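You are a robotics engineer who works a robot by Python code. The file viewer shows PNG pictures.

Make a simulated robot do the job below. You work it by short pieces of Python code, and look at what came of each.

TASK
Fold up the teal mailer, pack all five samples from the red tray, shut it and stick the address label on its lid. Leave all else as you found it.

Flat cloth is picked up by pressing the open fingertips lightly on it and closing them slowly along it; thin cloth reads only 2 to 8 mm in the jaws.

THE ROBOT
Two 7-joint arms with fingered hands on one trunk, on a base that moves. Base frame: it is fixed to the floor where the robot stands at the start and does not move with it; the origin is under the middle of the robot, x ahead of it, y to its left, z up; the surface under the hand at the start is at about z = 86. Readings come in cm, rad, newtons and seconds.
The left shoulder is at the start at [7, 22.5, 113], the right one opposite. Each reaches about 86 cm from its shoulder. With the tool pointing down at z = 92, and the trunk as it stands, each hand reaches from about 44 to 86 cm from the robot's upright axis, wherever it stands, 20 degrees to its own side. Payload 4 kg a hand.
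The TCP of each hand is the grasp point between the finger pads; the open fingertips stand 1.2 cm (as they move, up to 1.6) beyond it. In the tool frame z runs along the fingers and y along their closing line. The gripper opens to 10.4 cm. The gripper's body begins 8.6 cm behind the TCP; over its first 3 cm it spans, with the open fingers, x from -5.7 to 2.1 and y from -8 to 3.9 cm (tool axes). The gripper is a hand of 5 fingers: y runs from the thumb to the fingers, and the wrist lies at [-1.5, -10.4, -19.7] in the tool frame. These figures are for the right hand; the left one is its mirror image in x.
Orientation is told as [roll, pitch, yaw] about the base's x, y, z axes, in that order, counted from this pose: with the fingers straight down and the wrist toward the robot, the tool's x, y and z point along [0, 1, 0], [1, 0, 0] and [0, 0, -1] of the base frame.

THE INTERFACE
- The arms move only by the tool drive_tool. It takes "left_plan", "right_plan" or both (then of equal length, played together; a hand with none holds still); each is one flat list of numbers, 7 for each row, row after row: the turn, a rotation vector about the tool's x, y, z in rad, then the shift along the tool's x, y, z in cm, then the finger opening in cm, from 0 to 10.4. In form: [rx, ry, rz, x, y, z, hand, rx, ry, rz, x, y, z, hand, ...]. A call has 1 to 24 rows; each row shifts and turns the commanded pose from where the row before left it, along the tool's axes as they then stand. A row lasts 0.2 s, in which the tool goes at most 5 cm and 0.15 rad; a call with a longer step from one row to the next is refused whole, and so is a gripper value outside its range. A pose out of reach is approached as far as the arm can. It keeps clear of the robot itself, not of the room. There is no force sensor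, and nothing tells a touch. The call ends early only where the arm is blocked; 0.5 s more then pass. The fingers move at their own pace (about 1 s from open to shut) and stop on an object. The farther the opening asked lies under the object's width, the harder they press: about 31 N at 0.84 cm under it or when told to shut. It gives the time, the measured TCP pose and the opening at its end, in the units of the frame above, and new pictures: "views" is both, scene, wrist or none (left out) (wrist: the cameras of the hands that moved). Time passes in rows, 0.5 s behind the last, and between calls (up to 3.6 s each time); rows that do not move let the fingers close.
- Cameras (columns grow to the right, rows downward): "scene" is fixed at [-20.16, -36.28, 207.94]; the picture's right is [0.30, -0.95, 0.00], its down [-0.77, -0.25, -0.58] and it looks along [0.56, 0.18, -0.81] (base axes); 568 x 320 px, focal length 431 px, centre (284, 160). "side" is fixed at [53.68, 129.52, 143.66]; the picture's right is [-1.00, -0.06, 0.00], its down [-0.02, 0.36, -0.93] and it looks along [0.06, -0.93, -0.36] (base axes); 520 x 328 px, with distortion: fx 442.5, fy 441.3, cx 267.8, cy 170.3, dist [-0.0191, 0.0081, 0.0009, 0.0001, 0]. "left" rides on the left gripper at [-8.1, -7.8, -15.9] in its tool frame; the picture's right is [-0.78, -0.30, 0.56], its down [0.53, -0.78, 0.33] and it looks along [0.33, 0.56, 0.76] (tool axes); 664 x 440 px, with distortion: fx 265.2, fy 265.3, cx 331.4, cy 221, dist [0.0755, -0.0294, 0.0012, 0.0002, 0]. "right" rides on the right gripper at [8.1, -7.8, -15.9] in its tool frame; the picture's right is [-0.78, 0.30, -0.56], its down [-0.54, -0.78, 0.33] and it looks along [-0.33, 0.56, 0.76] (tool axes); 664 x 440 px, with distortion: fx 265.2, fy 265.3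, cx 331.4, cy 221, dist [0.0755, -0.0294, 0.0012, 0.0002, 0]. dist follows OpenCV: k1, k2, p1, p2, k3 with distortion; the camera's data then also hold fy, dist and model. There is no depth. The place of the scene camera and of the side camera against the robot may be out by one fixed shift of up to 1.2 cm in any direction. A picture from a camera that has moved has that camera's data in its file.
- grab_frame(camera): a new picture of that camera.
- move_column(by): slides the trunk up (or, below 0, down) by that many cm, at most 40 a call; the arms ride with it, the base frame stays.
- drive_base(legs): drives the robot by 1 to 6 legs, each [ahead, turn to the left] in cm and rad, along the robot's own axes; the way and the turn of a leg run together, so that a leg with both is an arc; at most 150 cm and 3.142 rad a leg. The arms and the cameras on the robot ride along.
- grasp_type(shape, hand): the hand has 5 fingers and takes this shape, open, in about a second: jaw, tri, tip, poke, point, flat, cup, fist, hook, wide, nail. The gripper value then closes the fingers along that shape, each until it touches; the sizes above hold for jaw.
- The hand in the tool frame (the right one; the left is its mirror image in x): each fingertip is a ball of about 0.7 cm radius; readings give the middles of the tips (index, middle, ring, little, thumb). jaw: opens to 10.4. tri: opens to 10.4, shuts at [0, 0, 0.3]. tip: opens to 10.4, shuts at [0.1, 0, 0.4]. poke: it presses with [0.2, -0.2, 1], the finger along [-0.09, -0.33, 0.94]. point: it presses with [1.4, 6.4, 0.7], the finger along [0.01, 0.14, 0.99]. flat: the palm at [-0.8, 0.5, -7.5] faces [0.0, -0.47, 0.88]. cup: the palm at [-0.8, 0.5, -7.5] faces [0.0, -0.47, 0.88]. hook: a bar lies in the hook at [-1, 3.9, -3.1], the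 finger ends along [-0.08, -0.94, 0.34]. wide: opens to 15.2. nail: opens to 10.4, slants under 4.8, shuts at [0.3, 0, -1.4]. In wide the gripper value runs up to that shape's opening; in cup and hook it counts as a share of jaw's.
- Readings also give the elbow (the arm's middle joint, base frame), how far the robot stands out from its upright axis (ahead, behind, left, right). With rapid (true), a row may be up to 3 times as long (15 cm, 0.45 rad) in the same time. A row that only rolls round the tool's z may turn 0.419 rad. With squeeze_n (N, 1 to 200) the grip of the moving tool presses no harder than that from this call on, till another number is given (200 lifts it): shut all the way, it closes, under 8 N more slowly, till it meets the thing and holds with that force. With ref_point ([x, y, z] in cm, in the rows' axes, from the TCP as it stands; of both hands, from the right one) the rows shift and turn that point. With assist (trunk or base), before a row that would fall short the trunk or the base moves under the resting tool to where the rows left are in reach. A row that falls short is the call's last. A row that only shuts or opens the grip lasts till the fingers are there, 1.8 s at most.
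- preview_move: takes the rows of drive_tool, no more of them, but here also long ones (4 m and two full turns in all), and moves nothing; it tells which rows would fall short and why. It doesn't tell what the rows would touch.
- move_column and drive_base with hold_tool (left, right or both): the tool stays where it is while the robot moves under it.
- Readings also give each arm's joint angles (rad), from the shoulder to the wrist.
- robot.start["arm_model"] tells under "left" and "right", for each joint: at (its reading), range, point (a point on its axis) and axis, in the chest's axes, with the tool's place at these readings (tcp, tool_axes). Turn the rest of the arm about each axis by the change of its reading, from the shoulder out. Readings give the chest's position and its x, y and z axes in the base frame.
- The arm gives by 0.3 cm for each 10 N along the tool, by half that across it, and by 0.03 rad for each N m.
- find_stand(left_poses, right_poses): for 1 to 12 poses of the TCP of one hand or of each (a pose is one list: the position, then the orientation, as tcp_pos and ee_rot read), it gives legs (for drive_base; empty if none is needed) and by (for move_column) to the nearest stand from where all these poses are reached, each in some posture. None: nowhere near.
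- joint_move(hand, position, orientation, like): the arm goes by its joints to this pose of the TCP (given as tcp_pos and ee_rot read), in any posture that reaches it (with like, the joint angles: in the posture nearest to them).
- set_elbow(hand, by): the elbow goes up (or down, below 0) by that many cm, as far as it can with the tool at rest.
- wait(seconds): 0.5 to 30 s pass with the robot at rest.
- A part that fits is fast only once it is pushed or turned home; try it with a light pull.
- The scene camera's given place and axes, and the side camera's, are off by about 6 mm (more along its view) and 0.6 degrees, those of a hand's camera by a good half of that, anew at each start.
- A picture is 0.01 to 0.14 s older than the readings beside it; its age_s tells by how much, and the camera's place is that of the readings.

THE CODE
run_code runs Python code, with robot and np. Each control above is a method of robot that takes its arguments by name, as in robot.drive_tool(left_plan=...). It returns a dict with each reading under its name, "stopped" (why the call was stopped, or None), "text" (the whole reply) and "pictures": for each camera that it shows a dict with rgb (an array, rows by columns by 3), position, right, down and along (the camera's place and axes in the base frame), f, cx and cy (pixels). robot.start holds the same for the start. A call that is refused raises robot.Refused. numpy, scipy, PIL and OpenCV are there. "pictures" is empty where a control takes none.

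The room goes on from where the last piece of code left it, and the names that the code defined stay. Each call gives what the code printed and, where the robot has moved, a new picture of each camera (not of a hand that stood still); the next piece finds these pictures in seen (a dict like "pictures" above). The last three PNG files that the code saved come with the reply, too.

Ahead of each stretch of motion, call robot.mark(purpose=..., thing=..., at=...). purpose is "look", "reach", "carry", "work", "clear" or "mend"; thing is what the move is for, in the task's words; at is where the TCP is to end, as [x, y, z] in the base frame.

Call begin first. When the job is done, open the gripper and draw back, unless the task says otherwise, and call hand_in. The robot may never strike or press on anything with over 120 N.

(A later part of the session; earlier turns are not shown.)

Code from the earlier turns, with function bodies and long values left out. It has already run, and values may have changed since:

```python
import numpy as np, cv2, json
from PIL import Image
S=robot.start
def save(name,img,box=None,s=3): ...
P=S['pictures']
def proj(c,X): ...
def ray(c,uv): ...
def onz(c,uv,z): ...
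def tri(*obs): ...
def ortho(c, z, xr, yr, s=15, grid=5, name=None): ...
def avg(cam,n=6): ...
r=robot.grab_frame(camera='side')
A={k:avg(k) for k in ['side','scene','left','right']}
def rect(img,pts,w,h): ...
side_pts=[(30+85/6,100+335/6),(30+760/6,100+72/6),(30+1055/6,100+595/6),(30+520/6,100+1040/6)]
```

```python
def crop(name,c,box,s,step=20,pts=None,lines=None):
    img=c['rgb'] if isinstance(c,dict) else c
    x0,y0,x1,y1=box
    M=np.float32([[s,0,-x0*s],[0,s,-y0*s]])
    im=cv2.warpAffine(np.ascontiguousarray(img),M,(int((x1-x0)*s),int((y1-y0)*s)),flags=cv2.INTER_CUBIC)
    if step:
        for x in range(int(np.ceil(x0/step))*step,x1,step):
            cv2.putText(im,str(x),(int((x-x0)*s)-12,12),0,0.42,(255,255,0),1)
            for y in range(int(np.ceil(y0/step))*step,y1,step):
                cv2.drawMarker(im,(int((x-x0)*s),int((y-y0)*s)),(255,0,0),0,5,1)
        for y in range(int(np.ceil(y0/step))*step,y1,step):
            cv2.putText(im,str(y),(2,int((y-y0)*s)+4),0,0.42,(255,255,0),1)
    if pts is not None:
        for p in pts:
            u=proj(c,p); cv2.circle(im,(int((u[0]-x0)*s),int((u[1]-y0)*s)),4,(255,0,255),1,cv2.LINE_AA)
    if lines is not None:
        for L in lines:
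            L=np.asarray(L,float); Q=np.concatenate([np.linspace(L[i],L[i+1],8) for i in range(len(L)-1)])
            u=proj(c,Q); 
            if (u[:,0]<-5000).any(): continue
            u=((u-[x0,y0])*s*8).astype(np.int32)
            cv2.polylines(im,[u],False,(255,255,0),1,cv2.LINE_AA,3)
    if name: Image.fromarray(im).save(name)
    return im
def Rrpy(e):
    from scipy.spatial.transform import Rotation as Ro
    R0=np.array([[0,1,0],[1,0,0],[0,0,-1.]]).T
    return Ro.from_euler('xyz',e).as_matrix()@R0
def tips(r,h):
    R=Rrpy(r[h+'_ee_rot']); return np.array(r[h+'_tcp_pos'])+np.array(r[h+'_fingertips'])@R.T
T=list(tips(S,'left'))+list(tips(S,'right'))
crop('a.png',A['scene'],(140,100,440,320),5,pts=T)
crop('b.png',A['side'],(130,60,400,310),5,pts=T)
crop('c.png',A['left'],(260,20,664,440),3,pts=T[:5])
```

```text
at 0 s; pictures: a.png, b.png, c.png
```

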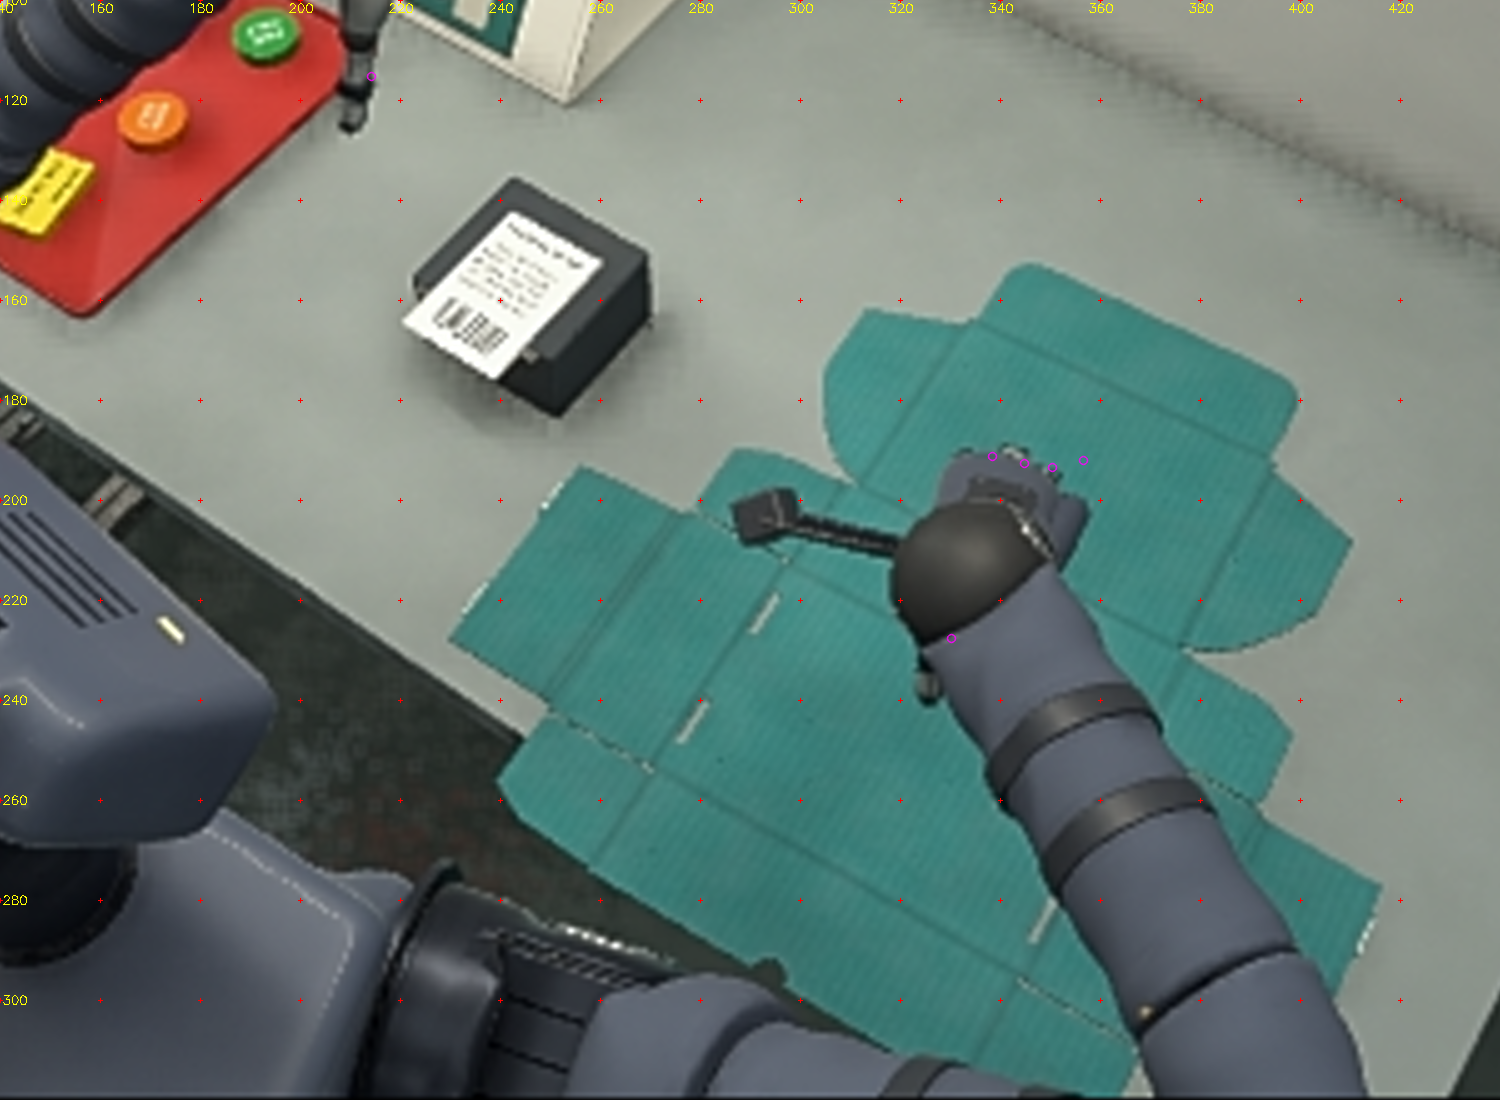

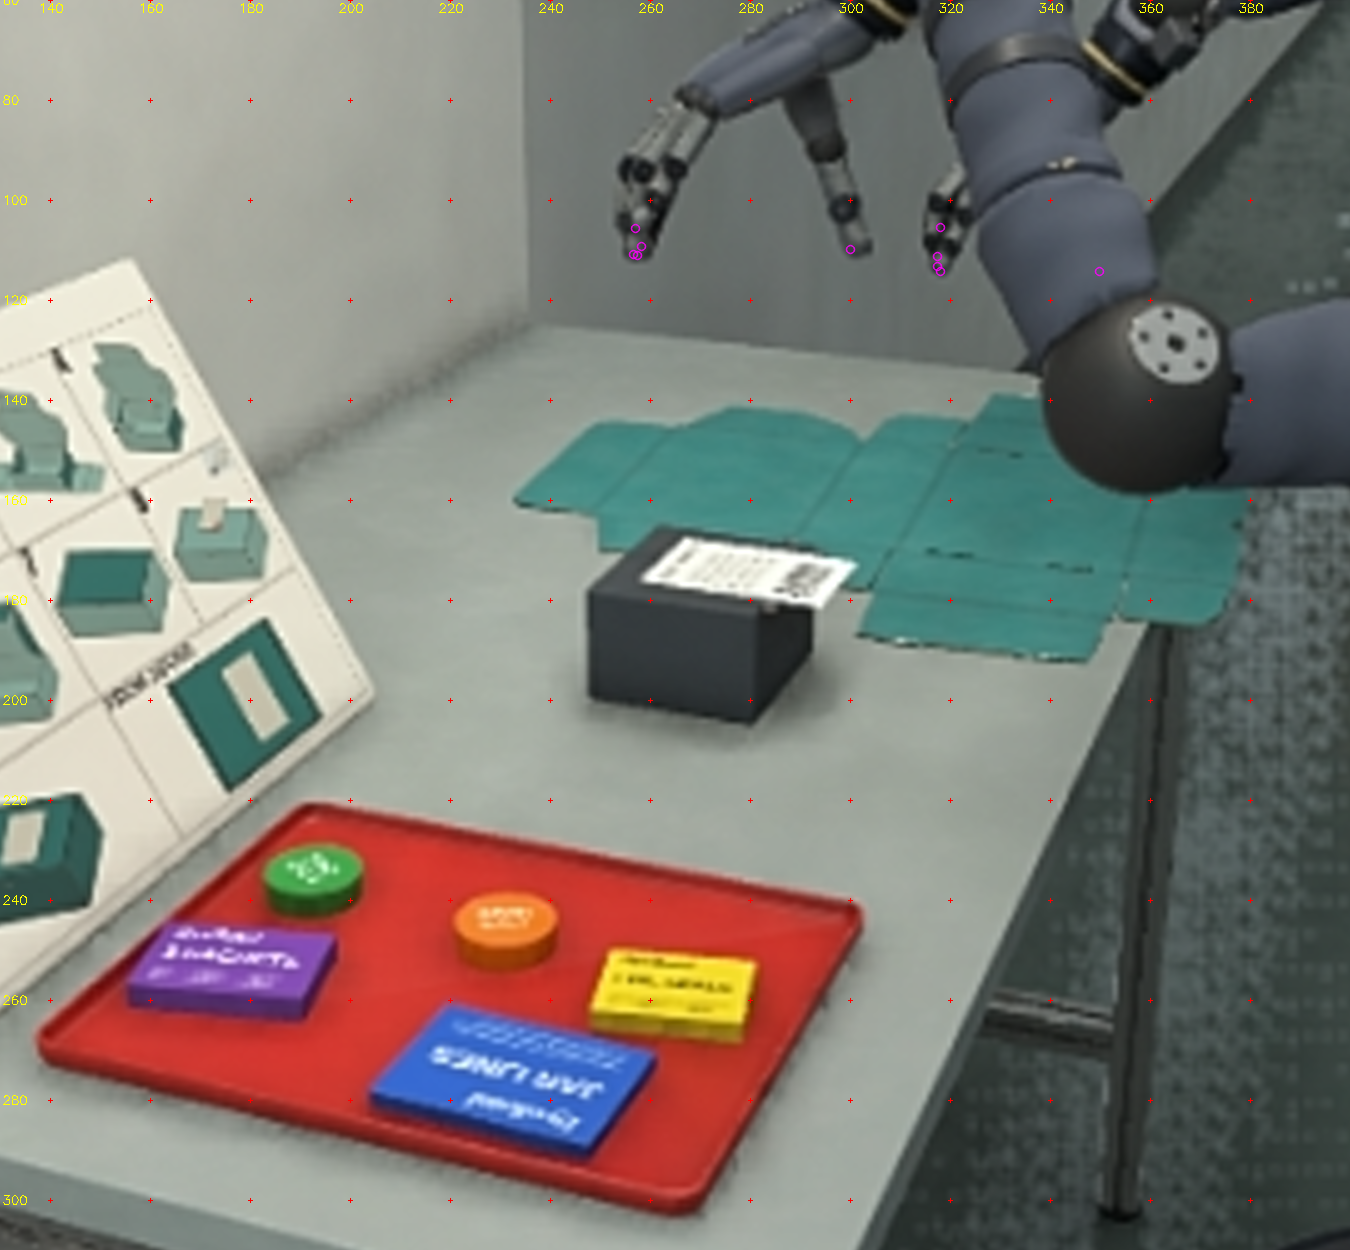

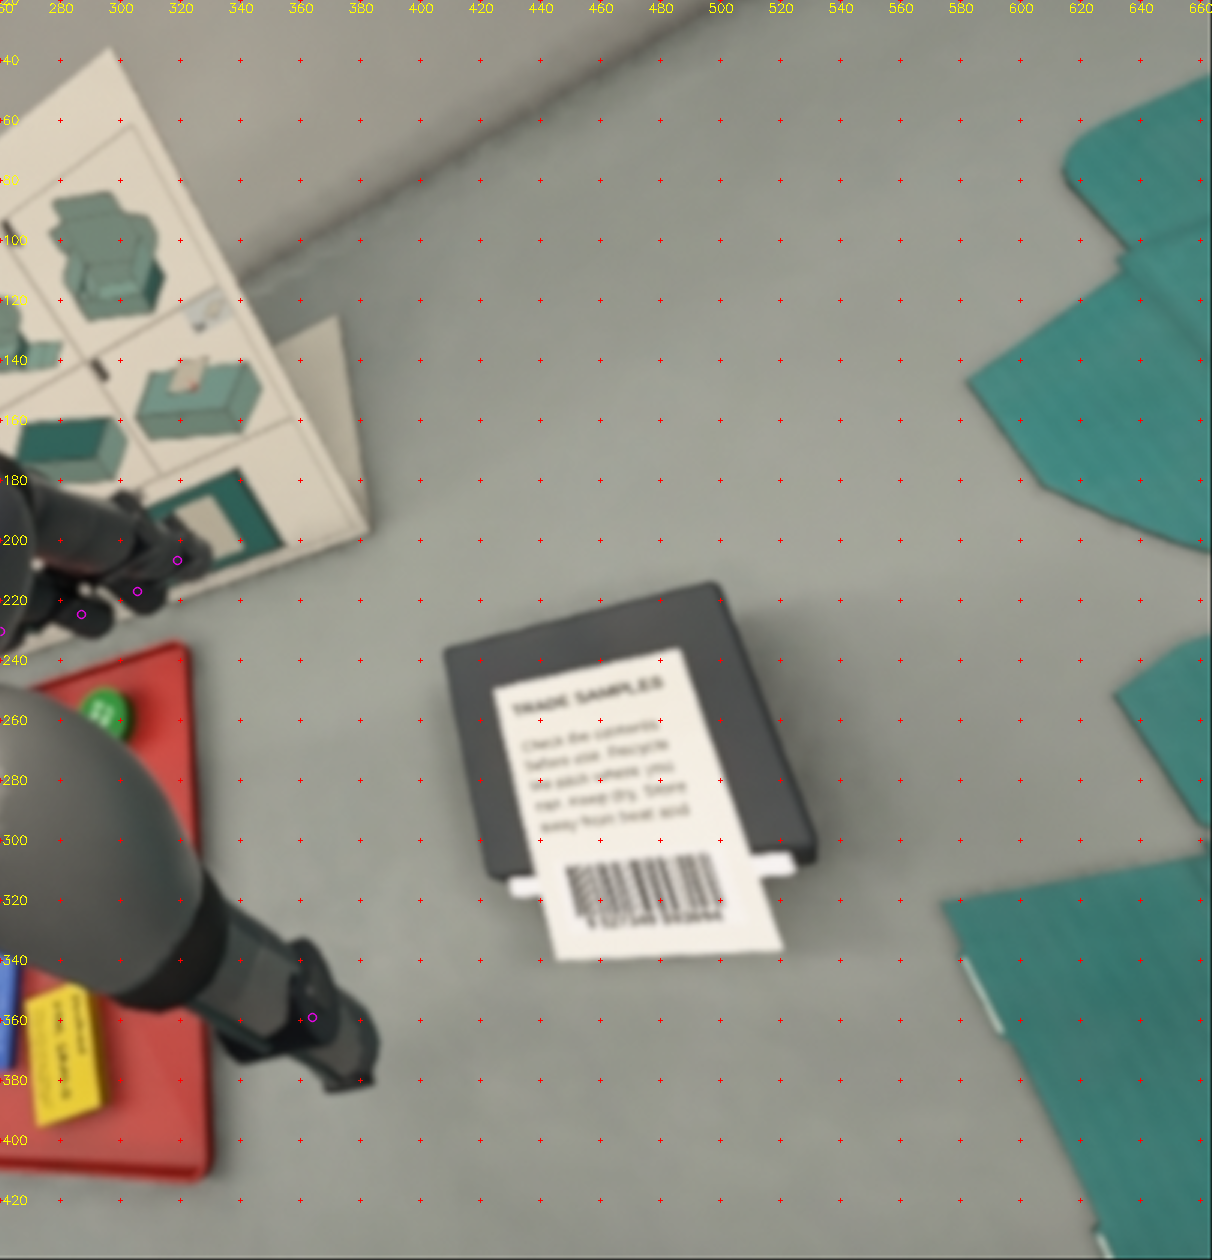

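```python
from scipy.optimize import least_squares
from scipy.spatial.transform import Rotation as Ro
def sc(x,y): return (140+x/5,100+y/5)
def sd(x,y): return (130+x/5,60+y/5)
def lf(x,y): return (260+x/3,20+y/3)
def rt(x,y): return ((x+.5)/2.4-.5,(y+.5)/2.4-.5)
obs={ # name: (flat?, {cam:uv})
'iwL_far':(1,{'scene':sc(580,465),'side':sd(857,634),'left':lf(940,902),'right':rt(191,238)}),
'iwL_near':(1,{'scene':sc(449,639),'side':sd(1089,659)}),
'earBL_out':(1,{'scene':sc(736,449),'left':lf(1113,695),'right':rt(446,316)}),
'dustL_a':(1,{'scene':sc(867,309),'side':sd(599,549),'left':lf(965,382),'right':rt(636,250)}),
'dustL_b':(1,{'scene':sc(825,372),'left':lf(1040,484),'right':rt(580,283)}),
'lidFL':(1,{'scene':sc(971,319),'left':lf(1117,256),'right':rt(721,305)}),
'lidBL':(1,{'scene':sc(859,484),'right':rt(585,409)}),
'lidBR':(1,{'scene':sc(1180,648),'right':rt(845,661),'side':sd(862,441)}),
'baseBL':(1,{'scene':sc(790,561),'right':rt(481,471),'side':sd(893,549)}),
'baseFL':(1,{'scene':sc(653,770),'right':rt(117,736),'side':sd(1126,570)}),
'slotL1':(1,{'scene':sc(765,613),'right':rt(421,525),'side':sd(950,554)}),
'slotL2':(1,{'scene':sc(694,721),'right':rt(238,660),'side':sd(1069,568)}),
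'slotR2':(1,{'scene':sc(1043,921),'right':rt(671,991)}),
'iwR_far':(1,{'scene':sc(1382,886),'right':rt(963,932),'side':sd(991,394)}),
'dustR_a':(1,{'scene':sc(1353,542),'right':rt(959,594),'side':sd(729,407)}),
'dispFRb':(2,{'scene':sc(557,417),'right':rt(180,168)}),
'dispBRb':(2,{'scene':sc(652,322),'right':rt(386,127)}),
'dispBRt':(0,{'scene':sc(650,252),'right':rt(396,6),'left':lf(718,580),'side':sd(661,526)}),
'dispBLt':(0,{'scene':sc(514,176),'left':lf(443,650),'side':sd(587,590)}),
'lab_BL':(0,{'scene':sc(511,211),'left':lf(493,689),'side':sd(641,582)}),
'lab_BR':(0,{'scene':sc(603,262),'left':lf(681,649),'side':sd(686,537)}),
'lab_FL':(0,{'scene':sc(402,321),'left':lf(556,960),'side':sd(820,608)}),
'lab_FR':(0,{'scene':sc(495,378),'left':lf(784,950),'side':sd(858,565)}),
'cardBR':(0,{'scene':sc(568,105),'left':lf(371,530),'side':sd(376,695)}),
'cardTR':(0,{'scene':(828/3-.33,132/3-.33),'left':lf(109,46),'side':sd(132,258)}),
'cardTL':(0,{'scene':(559/3-.33,9/3-.33),'left':(130+97/5-.4,20+664/5-.4),'side':(30+83/6-.4,100+335/6-.4)}),
'green':(0,{'scene':sc(265,32),'side':sd(313,866),'left':lf(103,712)}),
'orange':(0,{'scene':sc(153,116),'side':sd(505,917)}),
}
cams=['scene','side','left','right']
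def corr(c,p):
    c=dict(c); B=np.stack([c['right'],c['down'],c['along']],1)
    U,_,Vt=np.linalg.svd(B); B=U@Vt
    c['position']=c['position']+B@p[3:]
    B=B@Ro.from_rotvec(p[:3]).as_matrix()
    c['right'],c['down'],c['along']=B.T; return c
names=list(obs)
X0=np.array([tri(*[(A[k],uv) for k,uv in obs[n][1].items()])[0] for n in names])
tl=tips(S,'left');tr=tips(S,'right')
known=[('side',sd(638,250),(tl[0]+tl[1])/2),('side',sd(857,243),tl[4]+[-.3,0,-.2]),('scene',sc(352,120),tl[4]+[-.3,0,-.2]),('scene',sc(930,690),tr[4]+[-.3,0,-.2]),('side',sd(941,266),tr[0])]
def res(p):
    C={k:corr(A[k],p[6*i:6*i+6]) for i,k in enumerate(cams)}
    zt=p[24]; X=p[25:].reshape(-1,3); r=[]
    for n,x in zip(names,X):
        fl,o=obs[n]
        for k,uv in o.items(): r+=list((proj(C[k],x)-uv)/0.5)
        if fl==1: r.append((x[2]-zt-0.25)/0.05)
        if fl==2: r.append((x[2]-zt)/0.08)
    for k,uv,x in known: r+=list((proj(C[k],x)-uv)/1.2)
    for i,k in enumerate(cams):
        q=p[6*i:6*i+6]
        r+=list(q[:3]/(0.0105 if i<2 else 0.005))+list(q[3:]/(0.9 if i<2 else 0.3))
    r.append((zt-86)/0.5)
    return np.array(r)
p0=np.r_[np.zeros(24),86,X0.ravel()]
sol=least_squares(res,p0,loss='soft_l1')
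CP={k:sol.x[6*i:6*i+6] for i,k in enumerate(cams)}
np.set_printoptions(precision=3,suppress=True,linewidth=160)
print(CP, sol.x[24], sol.cost)
C={k:corr(A[k],CP[k]) for k in cams}
PT=dict(zip(names,sol.x[25:].reshape(-1,3)))
for n in names: print(n,PT[n].round(2),{k:(proj(C[k],PT[n])-uv).round(1).tolist() for k,uv in obs[n][1].items()})
for k,uv,x in known: print(k,proj(C[k],x)-uv)
```

```text
{'scene': array([ 0.021,  0.002, -0.01 ,  0.827,  0.231,  0.073]), 'side': array([-0.001,  0.003,  0.004, -0.38 , -0.04 ,  0.587]), 'left': array([-0.003,  0.   ,  0.002, -0.299,  0.004,  0.27 ]), 'right': array([ 0.004,  0.003,  0.001, -0.019,  0.121,  0.015])} 86.01306876080602 24.324980281764738
iwL_far [50.86 -5.06 86.26] {'scene': [0.1, -0.1], 'side': [-0.0, -0.0], 'left': [-0.0, 0.2], 'right': [0.1, -0.0]}
iwL_near [36.09 -1.72 86.26] {'scene': [0.0, -0.0], 'side': [0.0, 0.0]}
earBL_out [ 55.2  -14.37  86.27] {'scene': [-0.5, 0.1], 'left': [-0.0, -0.4], 'right': [-0.2, 0.2]}
dustL_a [ 69.21 -19.59  86.26] {'scene': [-0.3, 0.2], 'side': [0.1, 0.2], 'left': [0.1, -0.2], 'right': [-0.0, -0.1]}
dustL_b [ 63.5  -18.27  86.24] {'scene': [-0.1, -0.7], 'left': [0.2, 0.3], 'right': [0.3, -0.4]}
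lidFL [ 70.73 -26.76  86.26] {'scene': [-0.2, 0.1], 'left': [-0.0, 0.3], 'right': [2.1, -0.1]}
lidBL [ 55.29 -22.95  86.26] {'scene': [-0.4, -0.2], 'right': [0.1, 0.1]}
lidBR [ 50.   -45.83  86.27] {'scene': [0.7, 0.0], 'right': [-0.4, 0.0], 'side': [-0.3, 0.0]}
baseBL [ 48.17 -20.59  86.27] {'scene': [0.3, 0.2], 'right': [-0.1, -0.0], 'side': [-0.3, 0.2]}
baseFL [ 31.87 -16.83  86.27] {'scene': [0.1, -0.4], 'right': [-0.0, 0.1], 'side': [-0.0, 0.7]}
slotL1 [ 44.04 -20.04  86.27] {'scene': [-0.1, 0.1], 'right': [0.0, 0.0], 'side': [-0.2, 0.0]}
slotL2 [ 35.62 -18.1   86.25] {'scene': [-0.1, -0.1], 'right': [0.0, -0.0], 'side': [0.2, -0.3]}
slotR2 [ 30.17 -41.43  86.26] {'scene': [0.3, -0.6], 'right': [-0.1, 0.1]}
iwR_far [ 38.17 -59.87  86.27] {'scene': [0.1, 0.3], 'right': [-0.1, -0.2], 'side': [0.3, -0.0]}
dustR_a [ 61.12 -54.86  86.26] {'scene': [-0.1, 0.0], 'right': [0.2, -0.2], 'side': [0.4, -0.0]}
dispFRb [53.93 -2.27 86.01] {'scene': [0.2, 0.5], 'right': [0.0, -0.1]}
dispBRb [64.14 -5.46 86.02] {'scene': [-0.0, -1.2], 'right': [-0.1, 0.2]}
dispBRt [63.82 -5.59 93.65] {'scene': [-0.0, 0.2], 'right': [-0.1, 0.1], 'left': [-0.1, -0.0], 'side': [-0.2, -0.7]}
dispBLt [67.41  5.69 93.37] {'scene': [-0.1, 0.0], 'left': [-0.0, -0.1], 'side': [0.1, 0.0]}
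lab_BL [64.32  4.56 93.56] {'scene': [0.2, 0.1], 'left': [-0.0, 0.1], 'side': [-0.2, -0.1]}
lab_BR [61.95 -2.86 93.72] {'scene': [-0.1, 0.2], 'left': [-0.0, -0.1], 'side': [0.0, -0.1]}
lab_FL [53.33  7.95 93.47] {'scene': [0.1, 0.3], 'left': [-0.1, -0.1], 'side': [0.2, -0.1]}
lab_FR [51.04  0.58 93.39] {'scene': [-0.1, 0.3], 'left': [-0.0, -0.1], 'side': [0.0, -0.2]}
cardBR [80.4   6.95 86.64] {'scene': [-0.2, -0.0], 'left': [0.0, -0.2], 'side': [0.1, 0.1]}
cardTR [ 94.48   2.64 112.9 ] {'scene': [0.0, 0.1], 'left': [-0.0, -0.0], 'side': [-0.0, -0.0]}
cardTL [107.11  42.85 112.8 ] {'scene': [-0.2, -0.5], 'left': [0.1, -0.1], 'side': [0.1, 0.1]}
green [79.18 30.54 87.96] {'scene': [1.3, -0.1], 'side': [-0.3, -0.1], 'left': [-0.0, 0.8]}
orange [68.6  35.14 87.96] {'scene': [0.1, -0.1], 'side': [0.1, 0.0]}
side [ 0.135 -0.533]
side [-0.338  1.194]
scene [0.373 0.064]
scene [-0.52  -0.148]
side [-0.437  0.185]
at 0 s; pictures: none, as the robot has not moved
```

```python
def Rz(a): return Ro.from_rotvec([0,0,a]).as_matrix()
class Fr:
    def __init__(s,o,a): s.o=np.array(o,float); s.a=a; s.R=Rz(a)
    def w(s,p): return s.o+np.asarray(p,float)@s.R.T
    def l(s,p): return (np.asarray(p,float)-s.o)@s.R
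def orthoF(c,F,z,xr,yr,s=15,grid=2,name=None,lab=2):
    xs=xr[1]-np.arange(int((xr[1]-xr[0])*s))/s; ys=yr[1]-np.arange(int((yr[1]-yr[0])*s))/s
    Y,X=np.meshgrid(ys,xs); W=F.w(np.stack([X,Y,np.full_like(X,z)],-1))
    uv=proj(c,W).astype(np.float32)
    im=cv2.remap(np.ascontiguousarray(c['rgb']),uv[...,0],uv[...,1],cv2.INTER_CUBIC)
    if grid:
        for x in range(int(np.ceil(xr[0]/grid))*grid,int(xr[1])+1,grid):
            r=int(round((xr[1]-x)*s)); cv2.putText(im,str(x),(2,r+4),0,0.4,(255,255,0),1)
            for y in range(int(np.ceil(yr[0]/grid))*grid,int(yr[1])+1,grid):
                cv2.drawMarker(im,(int(round((yr[1]-y)*s)),r),(255,0,0),0,3,1)
        for y in range(int(np.ceil(yr[0]/grid))*grid,int(yr[1])+1,grid):
            cv2.putText(im,str(y),(int((yr[1]-y)*s)-10,12),0,0.4,(255,255,0),1)
    if name: Image.fromarray(im).save(name)
    return im
a=np.radians(-13.0); F=Fr([0,0,86],a)
L={n:F.l(PT[n]) for n in names}
u0=(L['baseBL'][0]+L['baseFL'][0])/2; v0=(L['slotL2'][1]+L['slotR2'][1])/2
F=Fr(F.w([u0,v0,0]),a); print(F.o)
for n in names: print(n,F.l(PT[n]).round(2))
orthoF(C['right'],F,.26,(-18,40),(-31,31),22,name='a.png')
orthoF(C['scene'],F,.26,(-20,44),(-42,44),18,name='b.png')
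orthoF(C['right'],F,.26,(-10,18),(8,31),45,grid=1,name='c.png')
```

```text
[ 37.235 -30.765  86.   ]
iwL_far [ 7.5  28.11  0.26]
iwL_near [-7.65 28.04  0.26]
earBL_out [13.81 20.01  0.27]
dustL_a [28.64 18.09  0.26]
dustL_b [22.78 18.08  0.24]
lidFL [31.74 11.44  0.26]
lidBL [15.84 11.68  0.26]
lidBR [ 15.83 -11.81   0.27]
baseBL [ 8.37 12.38  0.27]
baseFL [-8.37 12.37  0.27]
slotL1 [ 4.22 11.98  0.27]
slotL2 [-4.42 11.98  0.25]
slotR2 [ -4.48 -11.98   0.26]
iwR_far [  7.45 -28.15   0.27]
dustR_a [ 28.69 -18.1    0.26]
dispFRb [ 9.86 31.52  0.01]
dispBRb [20.52 30.71  0.02]
dispBRt [20.24 30.51  7.65]
dispBLt [21.2  42.31  7.37]
lab_BL [18.45 40.51  7.56]
lab_BR [17.81 32.75  7.72]
lab_FL [ 6.97 41.35  7.47]
lab_FR [ 6.4  33.64  7.39]
cardBR [33.57 46.45  0.64]
cardTR [48.26 45.43 26.9 ]
cardTL [51.52 87.45 26.8 ]
green [27.08 69.17  1.96]
orange [15.73 71.27  1.96]
at 0 s; pictures: a.png, b.png, c.png
```

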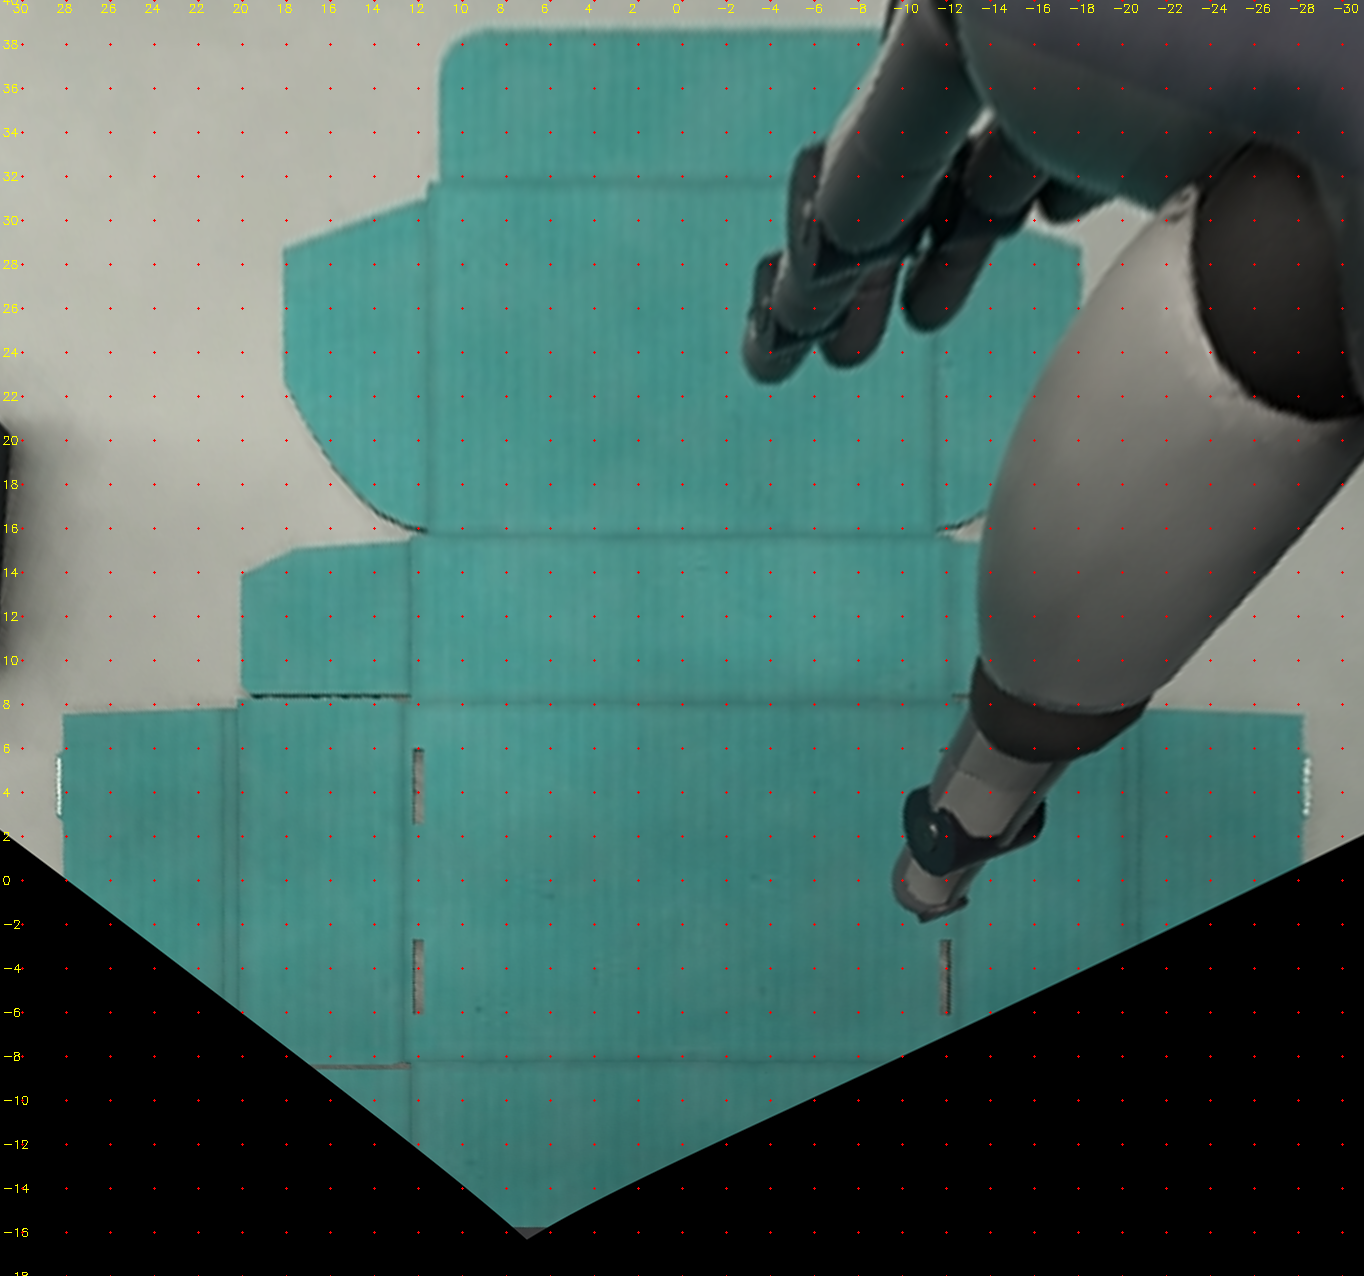

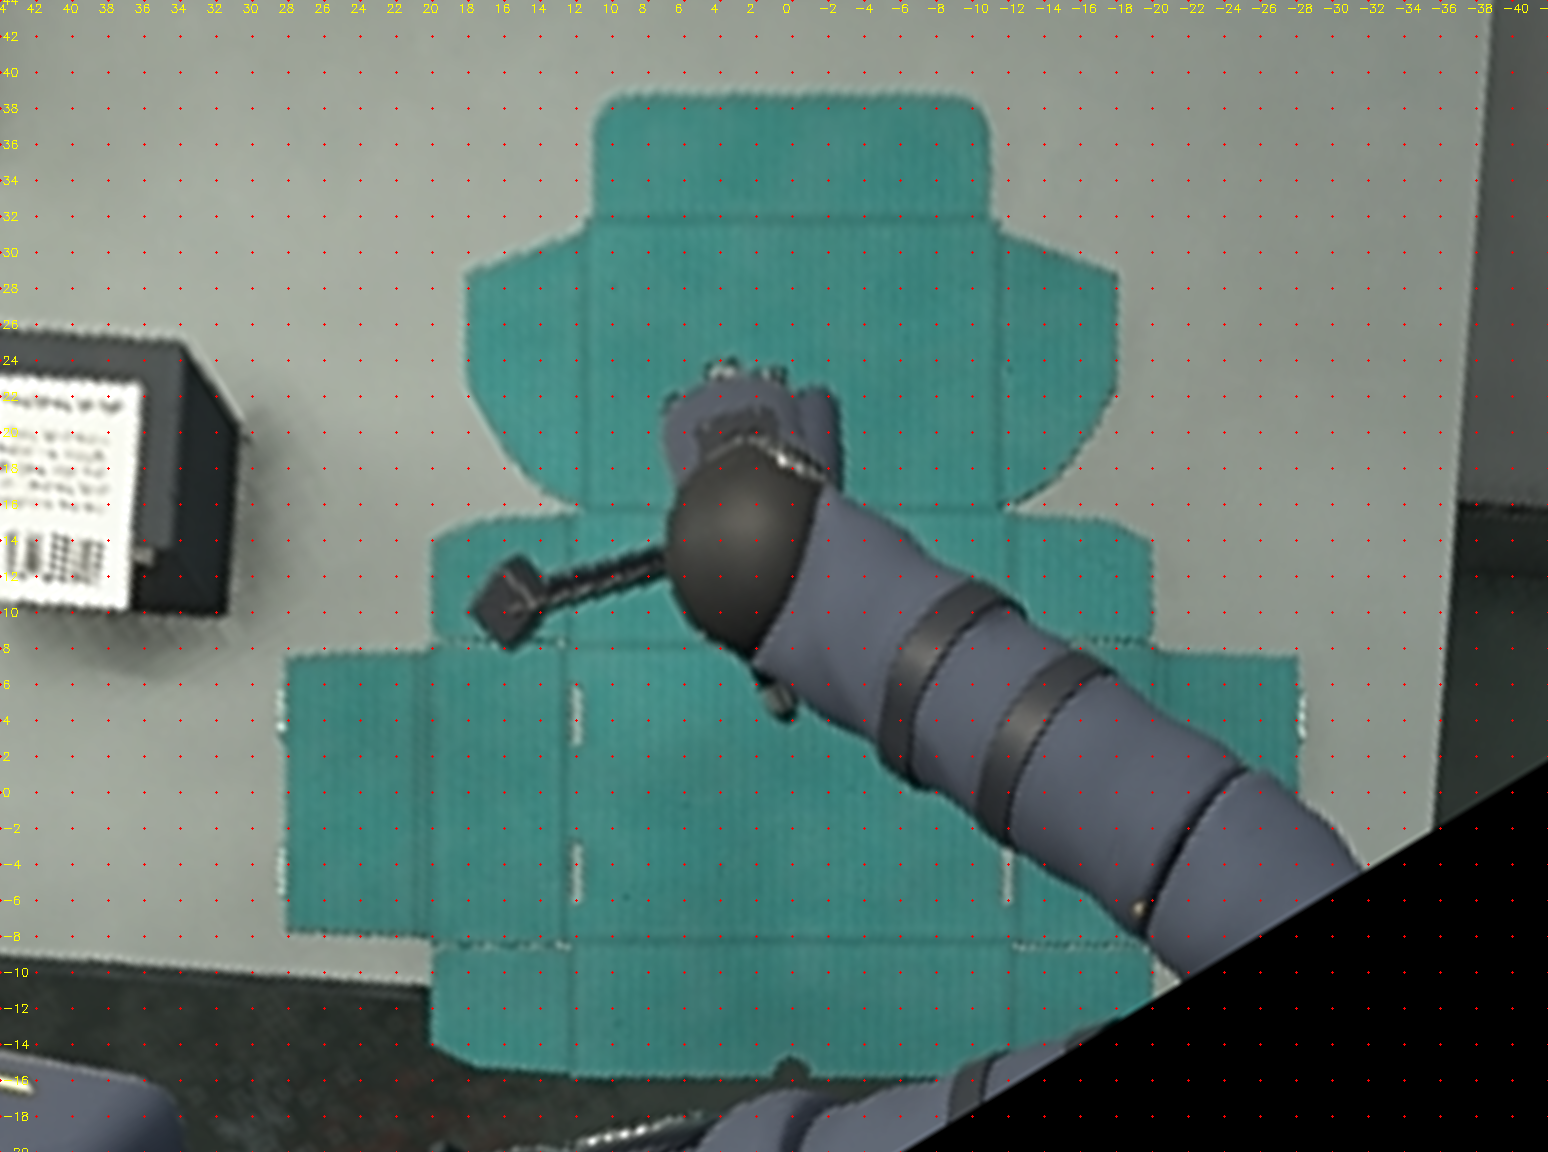

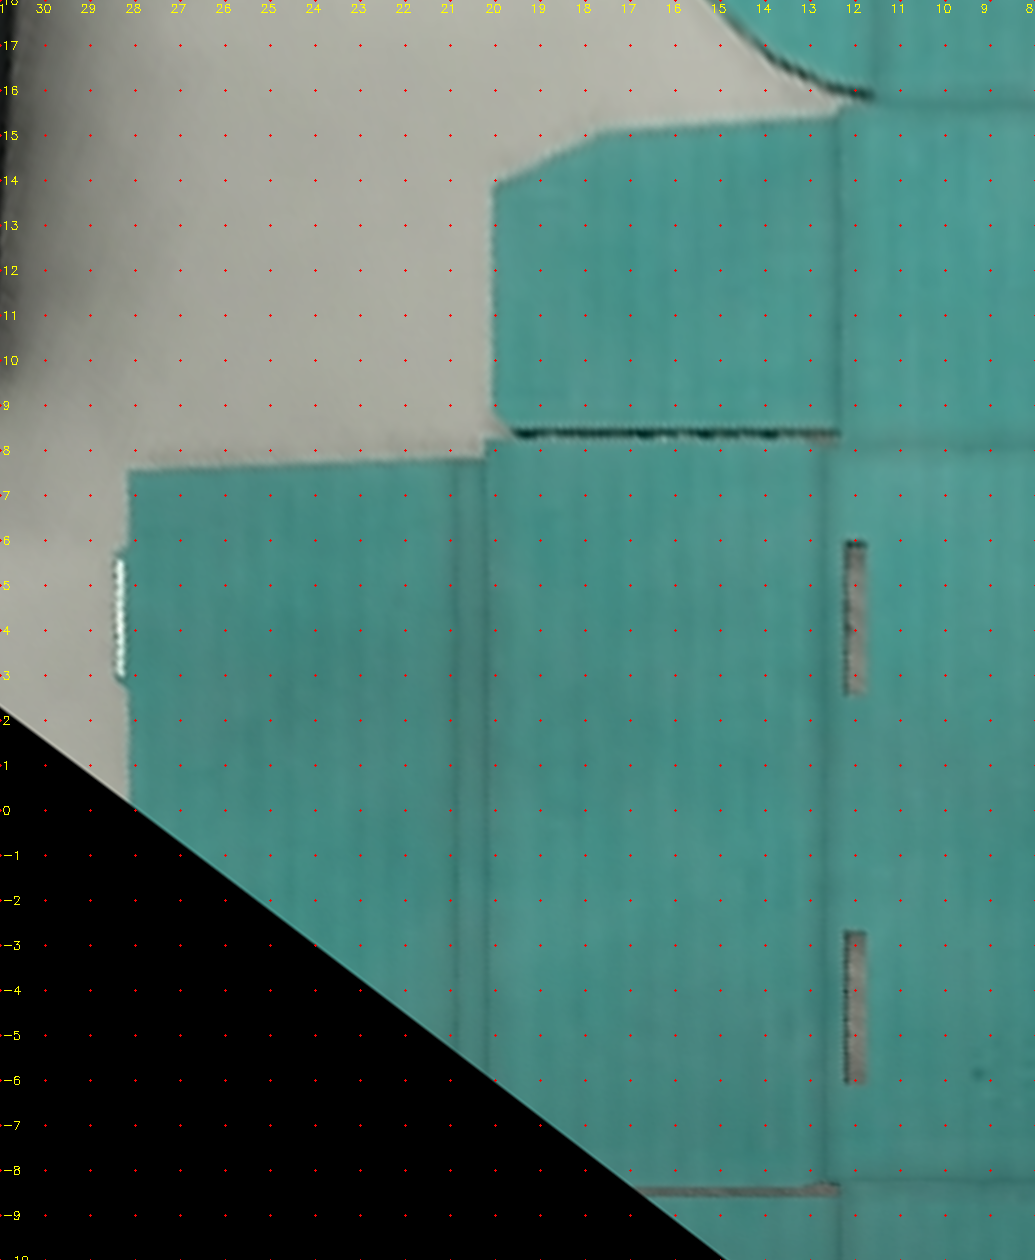

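```python
c=C['scene']
for nm,uv,z in [('wallR base',(1365/3,822/3),0),('wallR base2',(1600/3,955/3),0),('table BR',(1497/3,540/3),86),('table R',(1295/3,955/3),86),('table FL',(256/3,414/3),86),('table F',sc(0,380),86),('table F2',sc(520,733),86)]:
    X=onz(c,uv,z); print(nm,X.round(1),F.l(X).round(1))
c=C['side']
for nm,uv,z in [('table BR',sd(528,325),86),('table R',sd(1020,371),86),('table F',sd(1148,622),86),('table F',sd(860,1245),86),('wall base',sd(1150,215),0),('wall base',sd(1320,0),0)]:
    X=onz(c,uv,z); print(nm,X.round(1),F.l(X).round(1))
save('a.png',A['side']['rgb'],None,3)
AM=S['arm_model']
def fk(h,q,allp=False):
    m=AM[h]; R=np.eye(3); t=np.zeros(3); pts=[];axs=[]
    for i in range(7):
        p=np.array(m['point'][i]); a=np.array(m['axis'][i]); a=a/np.linalg.norm(a)
        pts.append(R@p+t); axs.append(R@a)
        Ri=Ro.from_rotvec(a*(q[i]-m['at'][i])).as_matrix()
        t=t+R@(p-Ri@p); R=R@Ri
    P_=R@np.array(m['tcp'])+t; Rt=R@np.array(m['tool_axes']).T
    return (P_,Rt,np.array(pts),np.array(axs)) if allp else (P_,Rt)
print(fk('left',np.zeros(7),True)[2], fk('right',np.zeros(7),True)[2])
print([m for m in dir(robot) if not m.startswith('_')])
```

```text
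wallR base [ 87.5 -94.2  -0. ] [ 63.2 -50.6 -86. ]
wallR base2 [  76.7 -131.5    0. ] [ 61.1 -89.3 -86. ]
table BR [ 82.2 -82.1  86. ] [ 55.3 -39.9  -0. ]
table R [ 27.8 -65.5  86. ] [ -1.4 -36.   -0. ]
table FL [53.6 62.5 86. ] [-5.  94.5  0. ]
table F [44.9 35.1 86. ] [-7.3 65.9  0. ]
table F2 [31.6 -8.2 86. ] [-10.6  20.7   0. ]
table BR [ 82.3 -82.   86. ] [ 55.4 -39.8   0. ]
table R [ 35.  -68.1  86. ] [  6.3 -36.9   0. ]
table F [31.4 -8.7 86. ] [-10.6  20.2   0. ]
table F [51.6 56.5 86. ] [-5.7 88.2  0. ]
wall base [ -46.1 -531.9    0. ] [  31.6 -507.1  -86. ]
wall base [ -205.3 -1058.1     0. ] [   -5.2 -1055.6   -86. ]
[[  6.98   15.51    0.01 ]
 [  6.981  22.51    0.009]
 [  6.979  22.51   -9.898]
 [  8.985  22.507 -32.996]
 [  6.985  22.505 -42.914]
 [  6.988  22.495 -63.994]
 [  6.989  22.495 -69.492]] [[  6.98  -15.49    0.01 ]
 [  6.98  -22.49    0.01 ]
 [  6.981 -22.497  -9.89 ]
 [  8.991 -22.497 -32.988]
 [  6.995 -22.499 -42.906]
 [  7.    -22.499 -63.986]
 [  6.999 -22.502 -69.484]]
['Refused', 'start']
at 0 s; pictures: a.png
```

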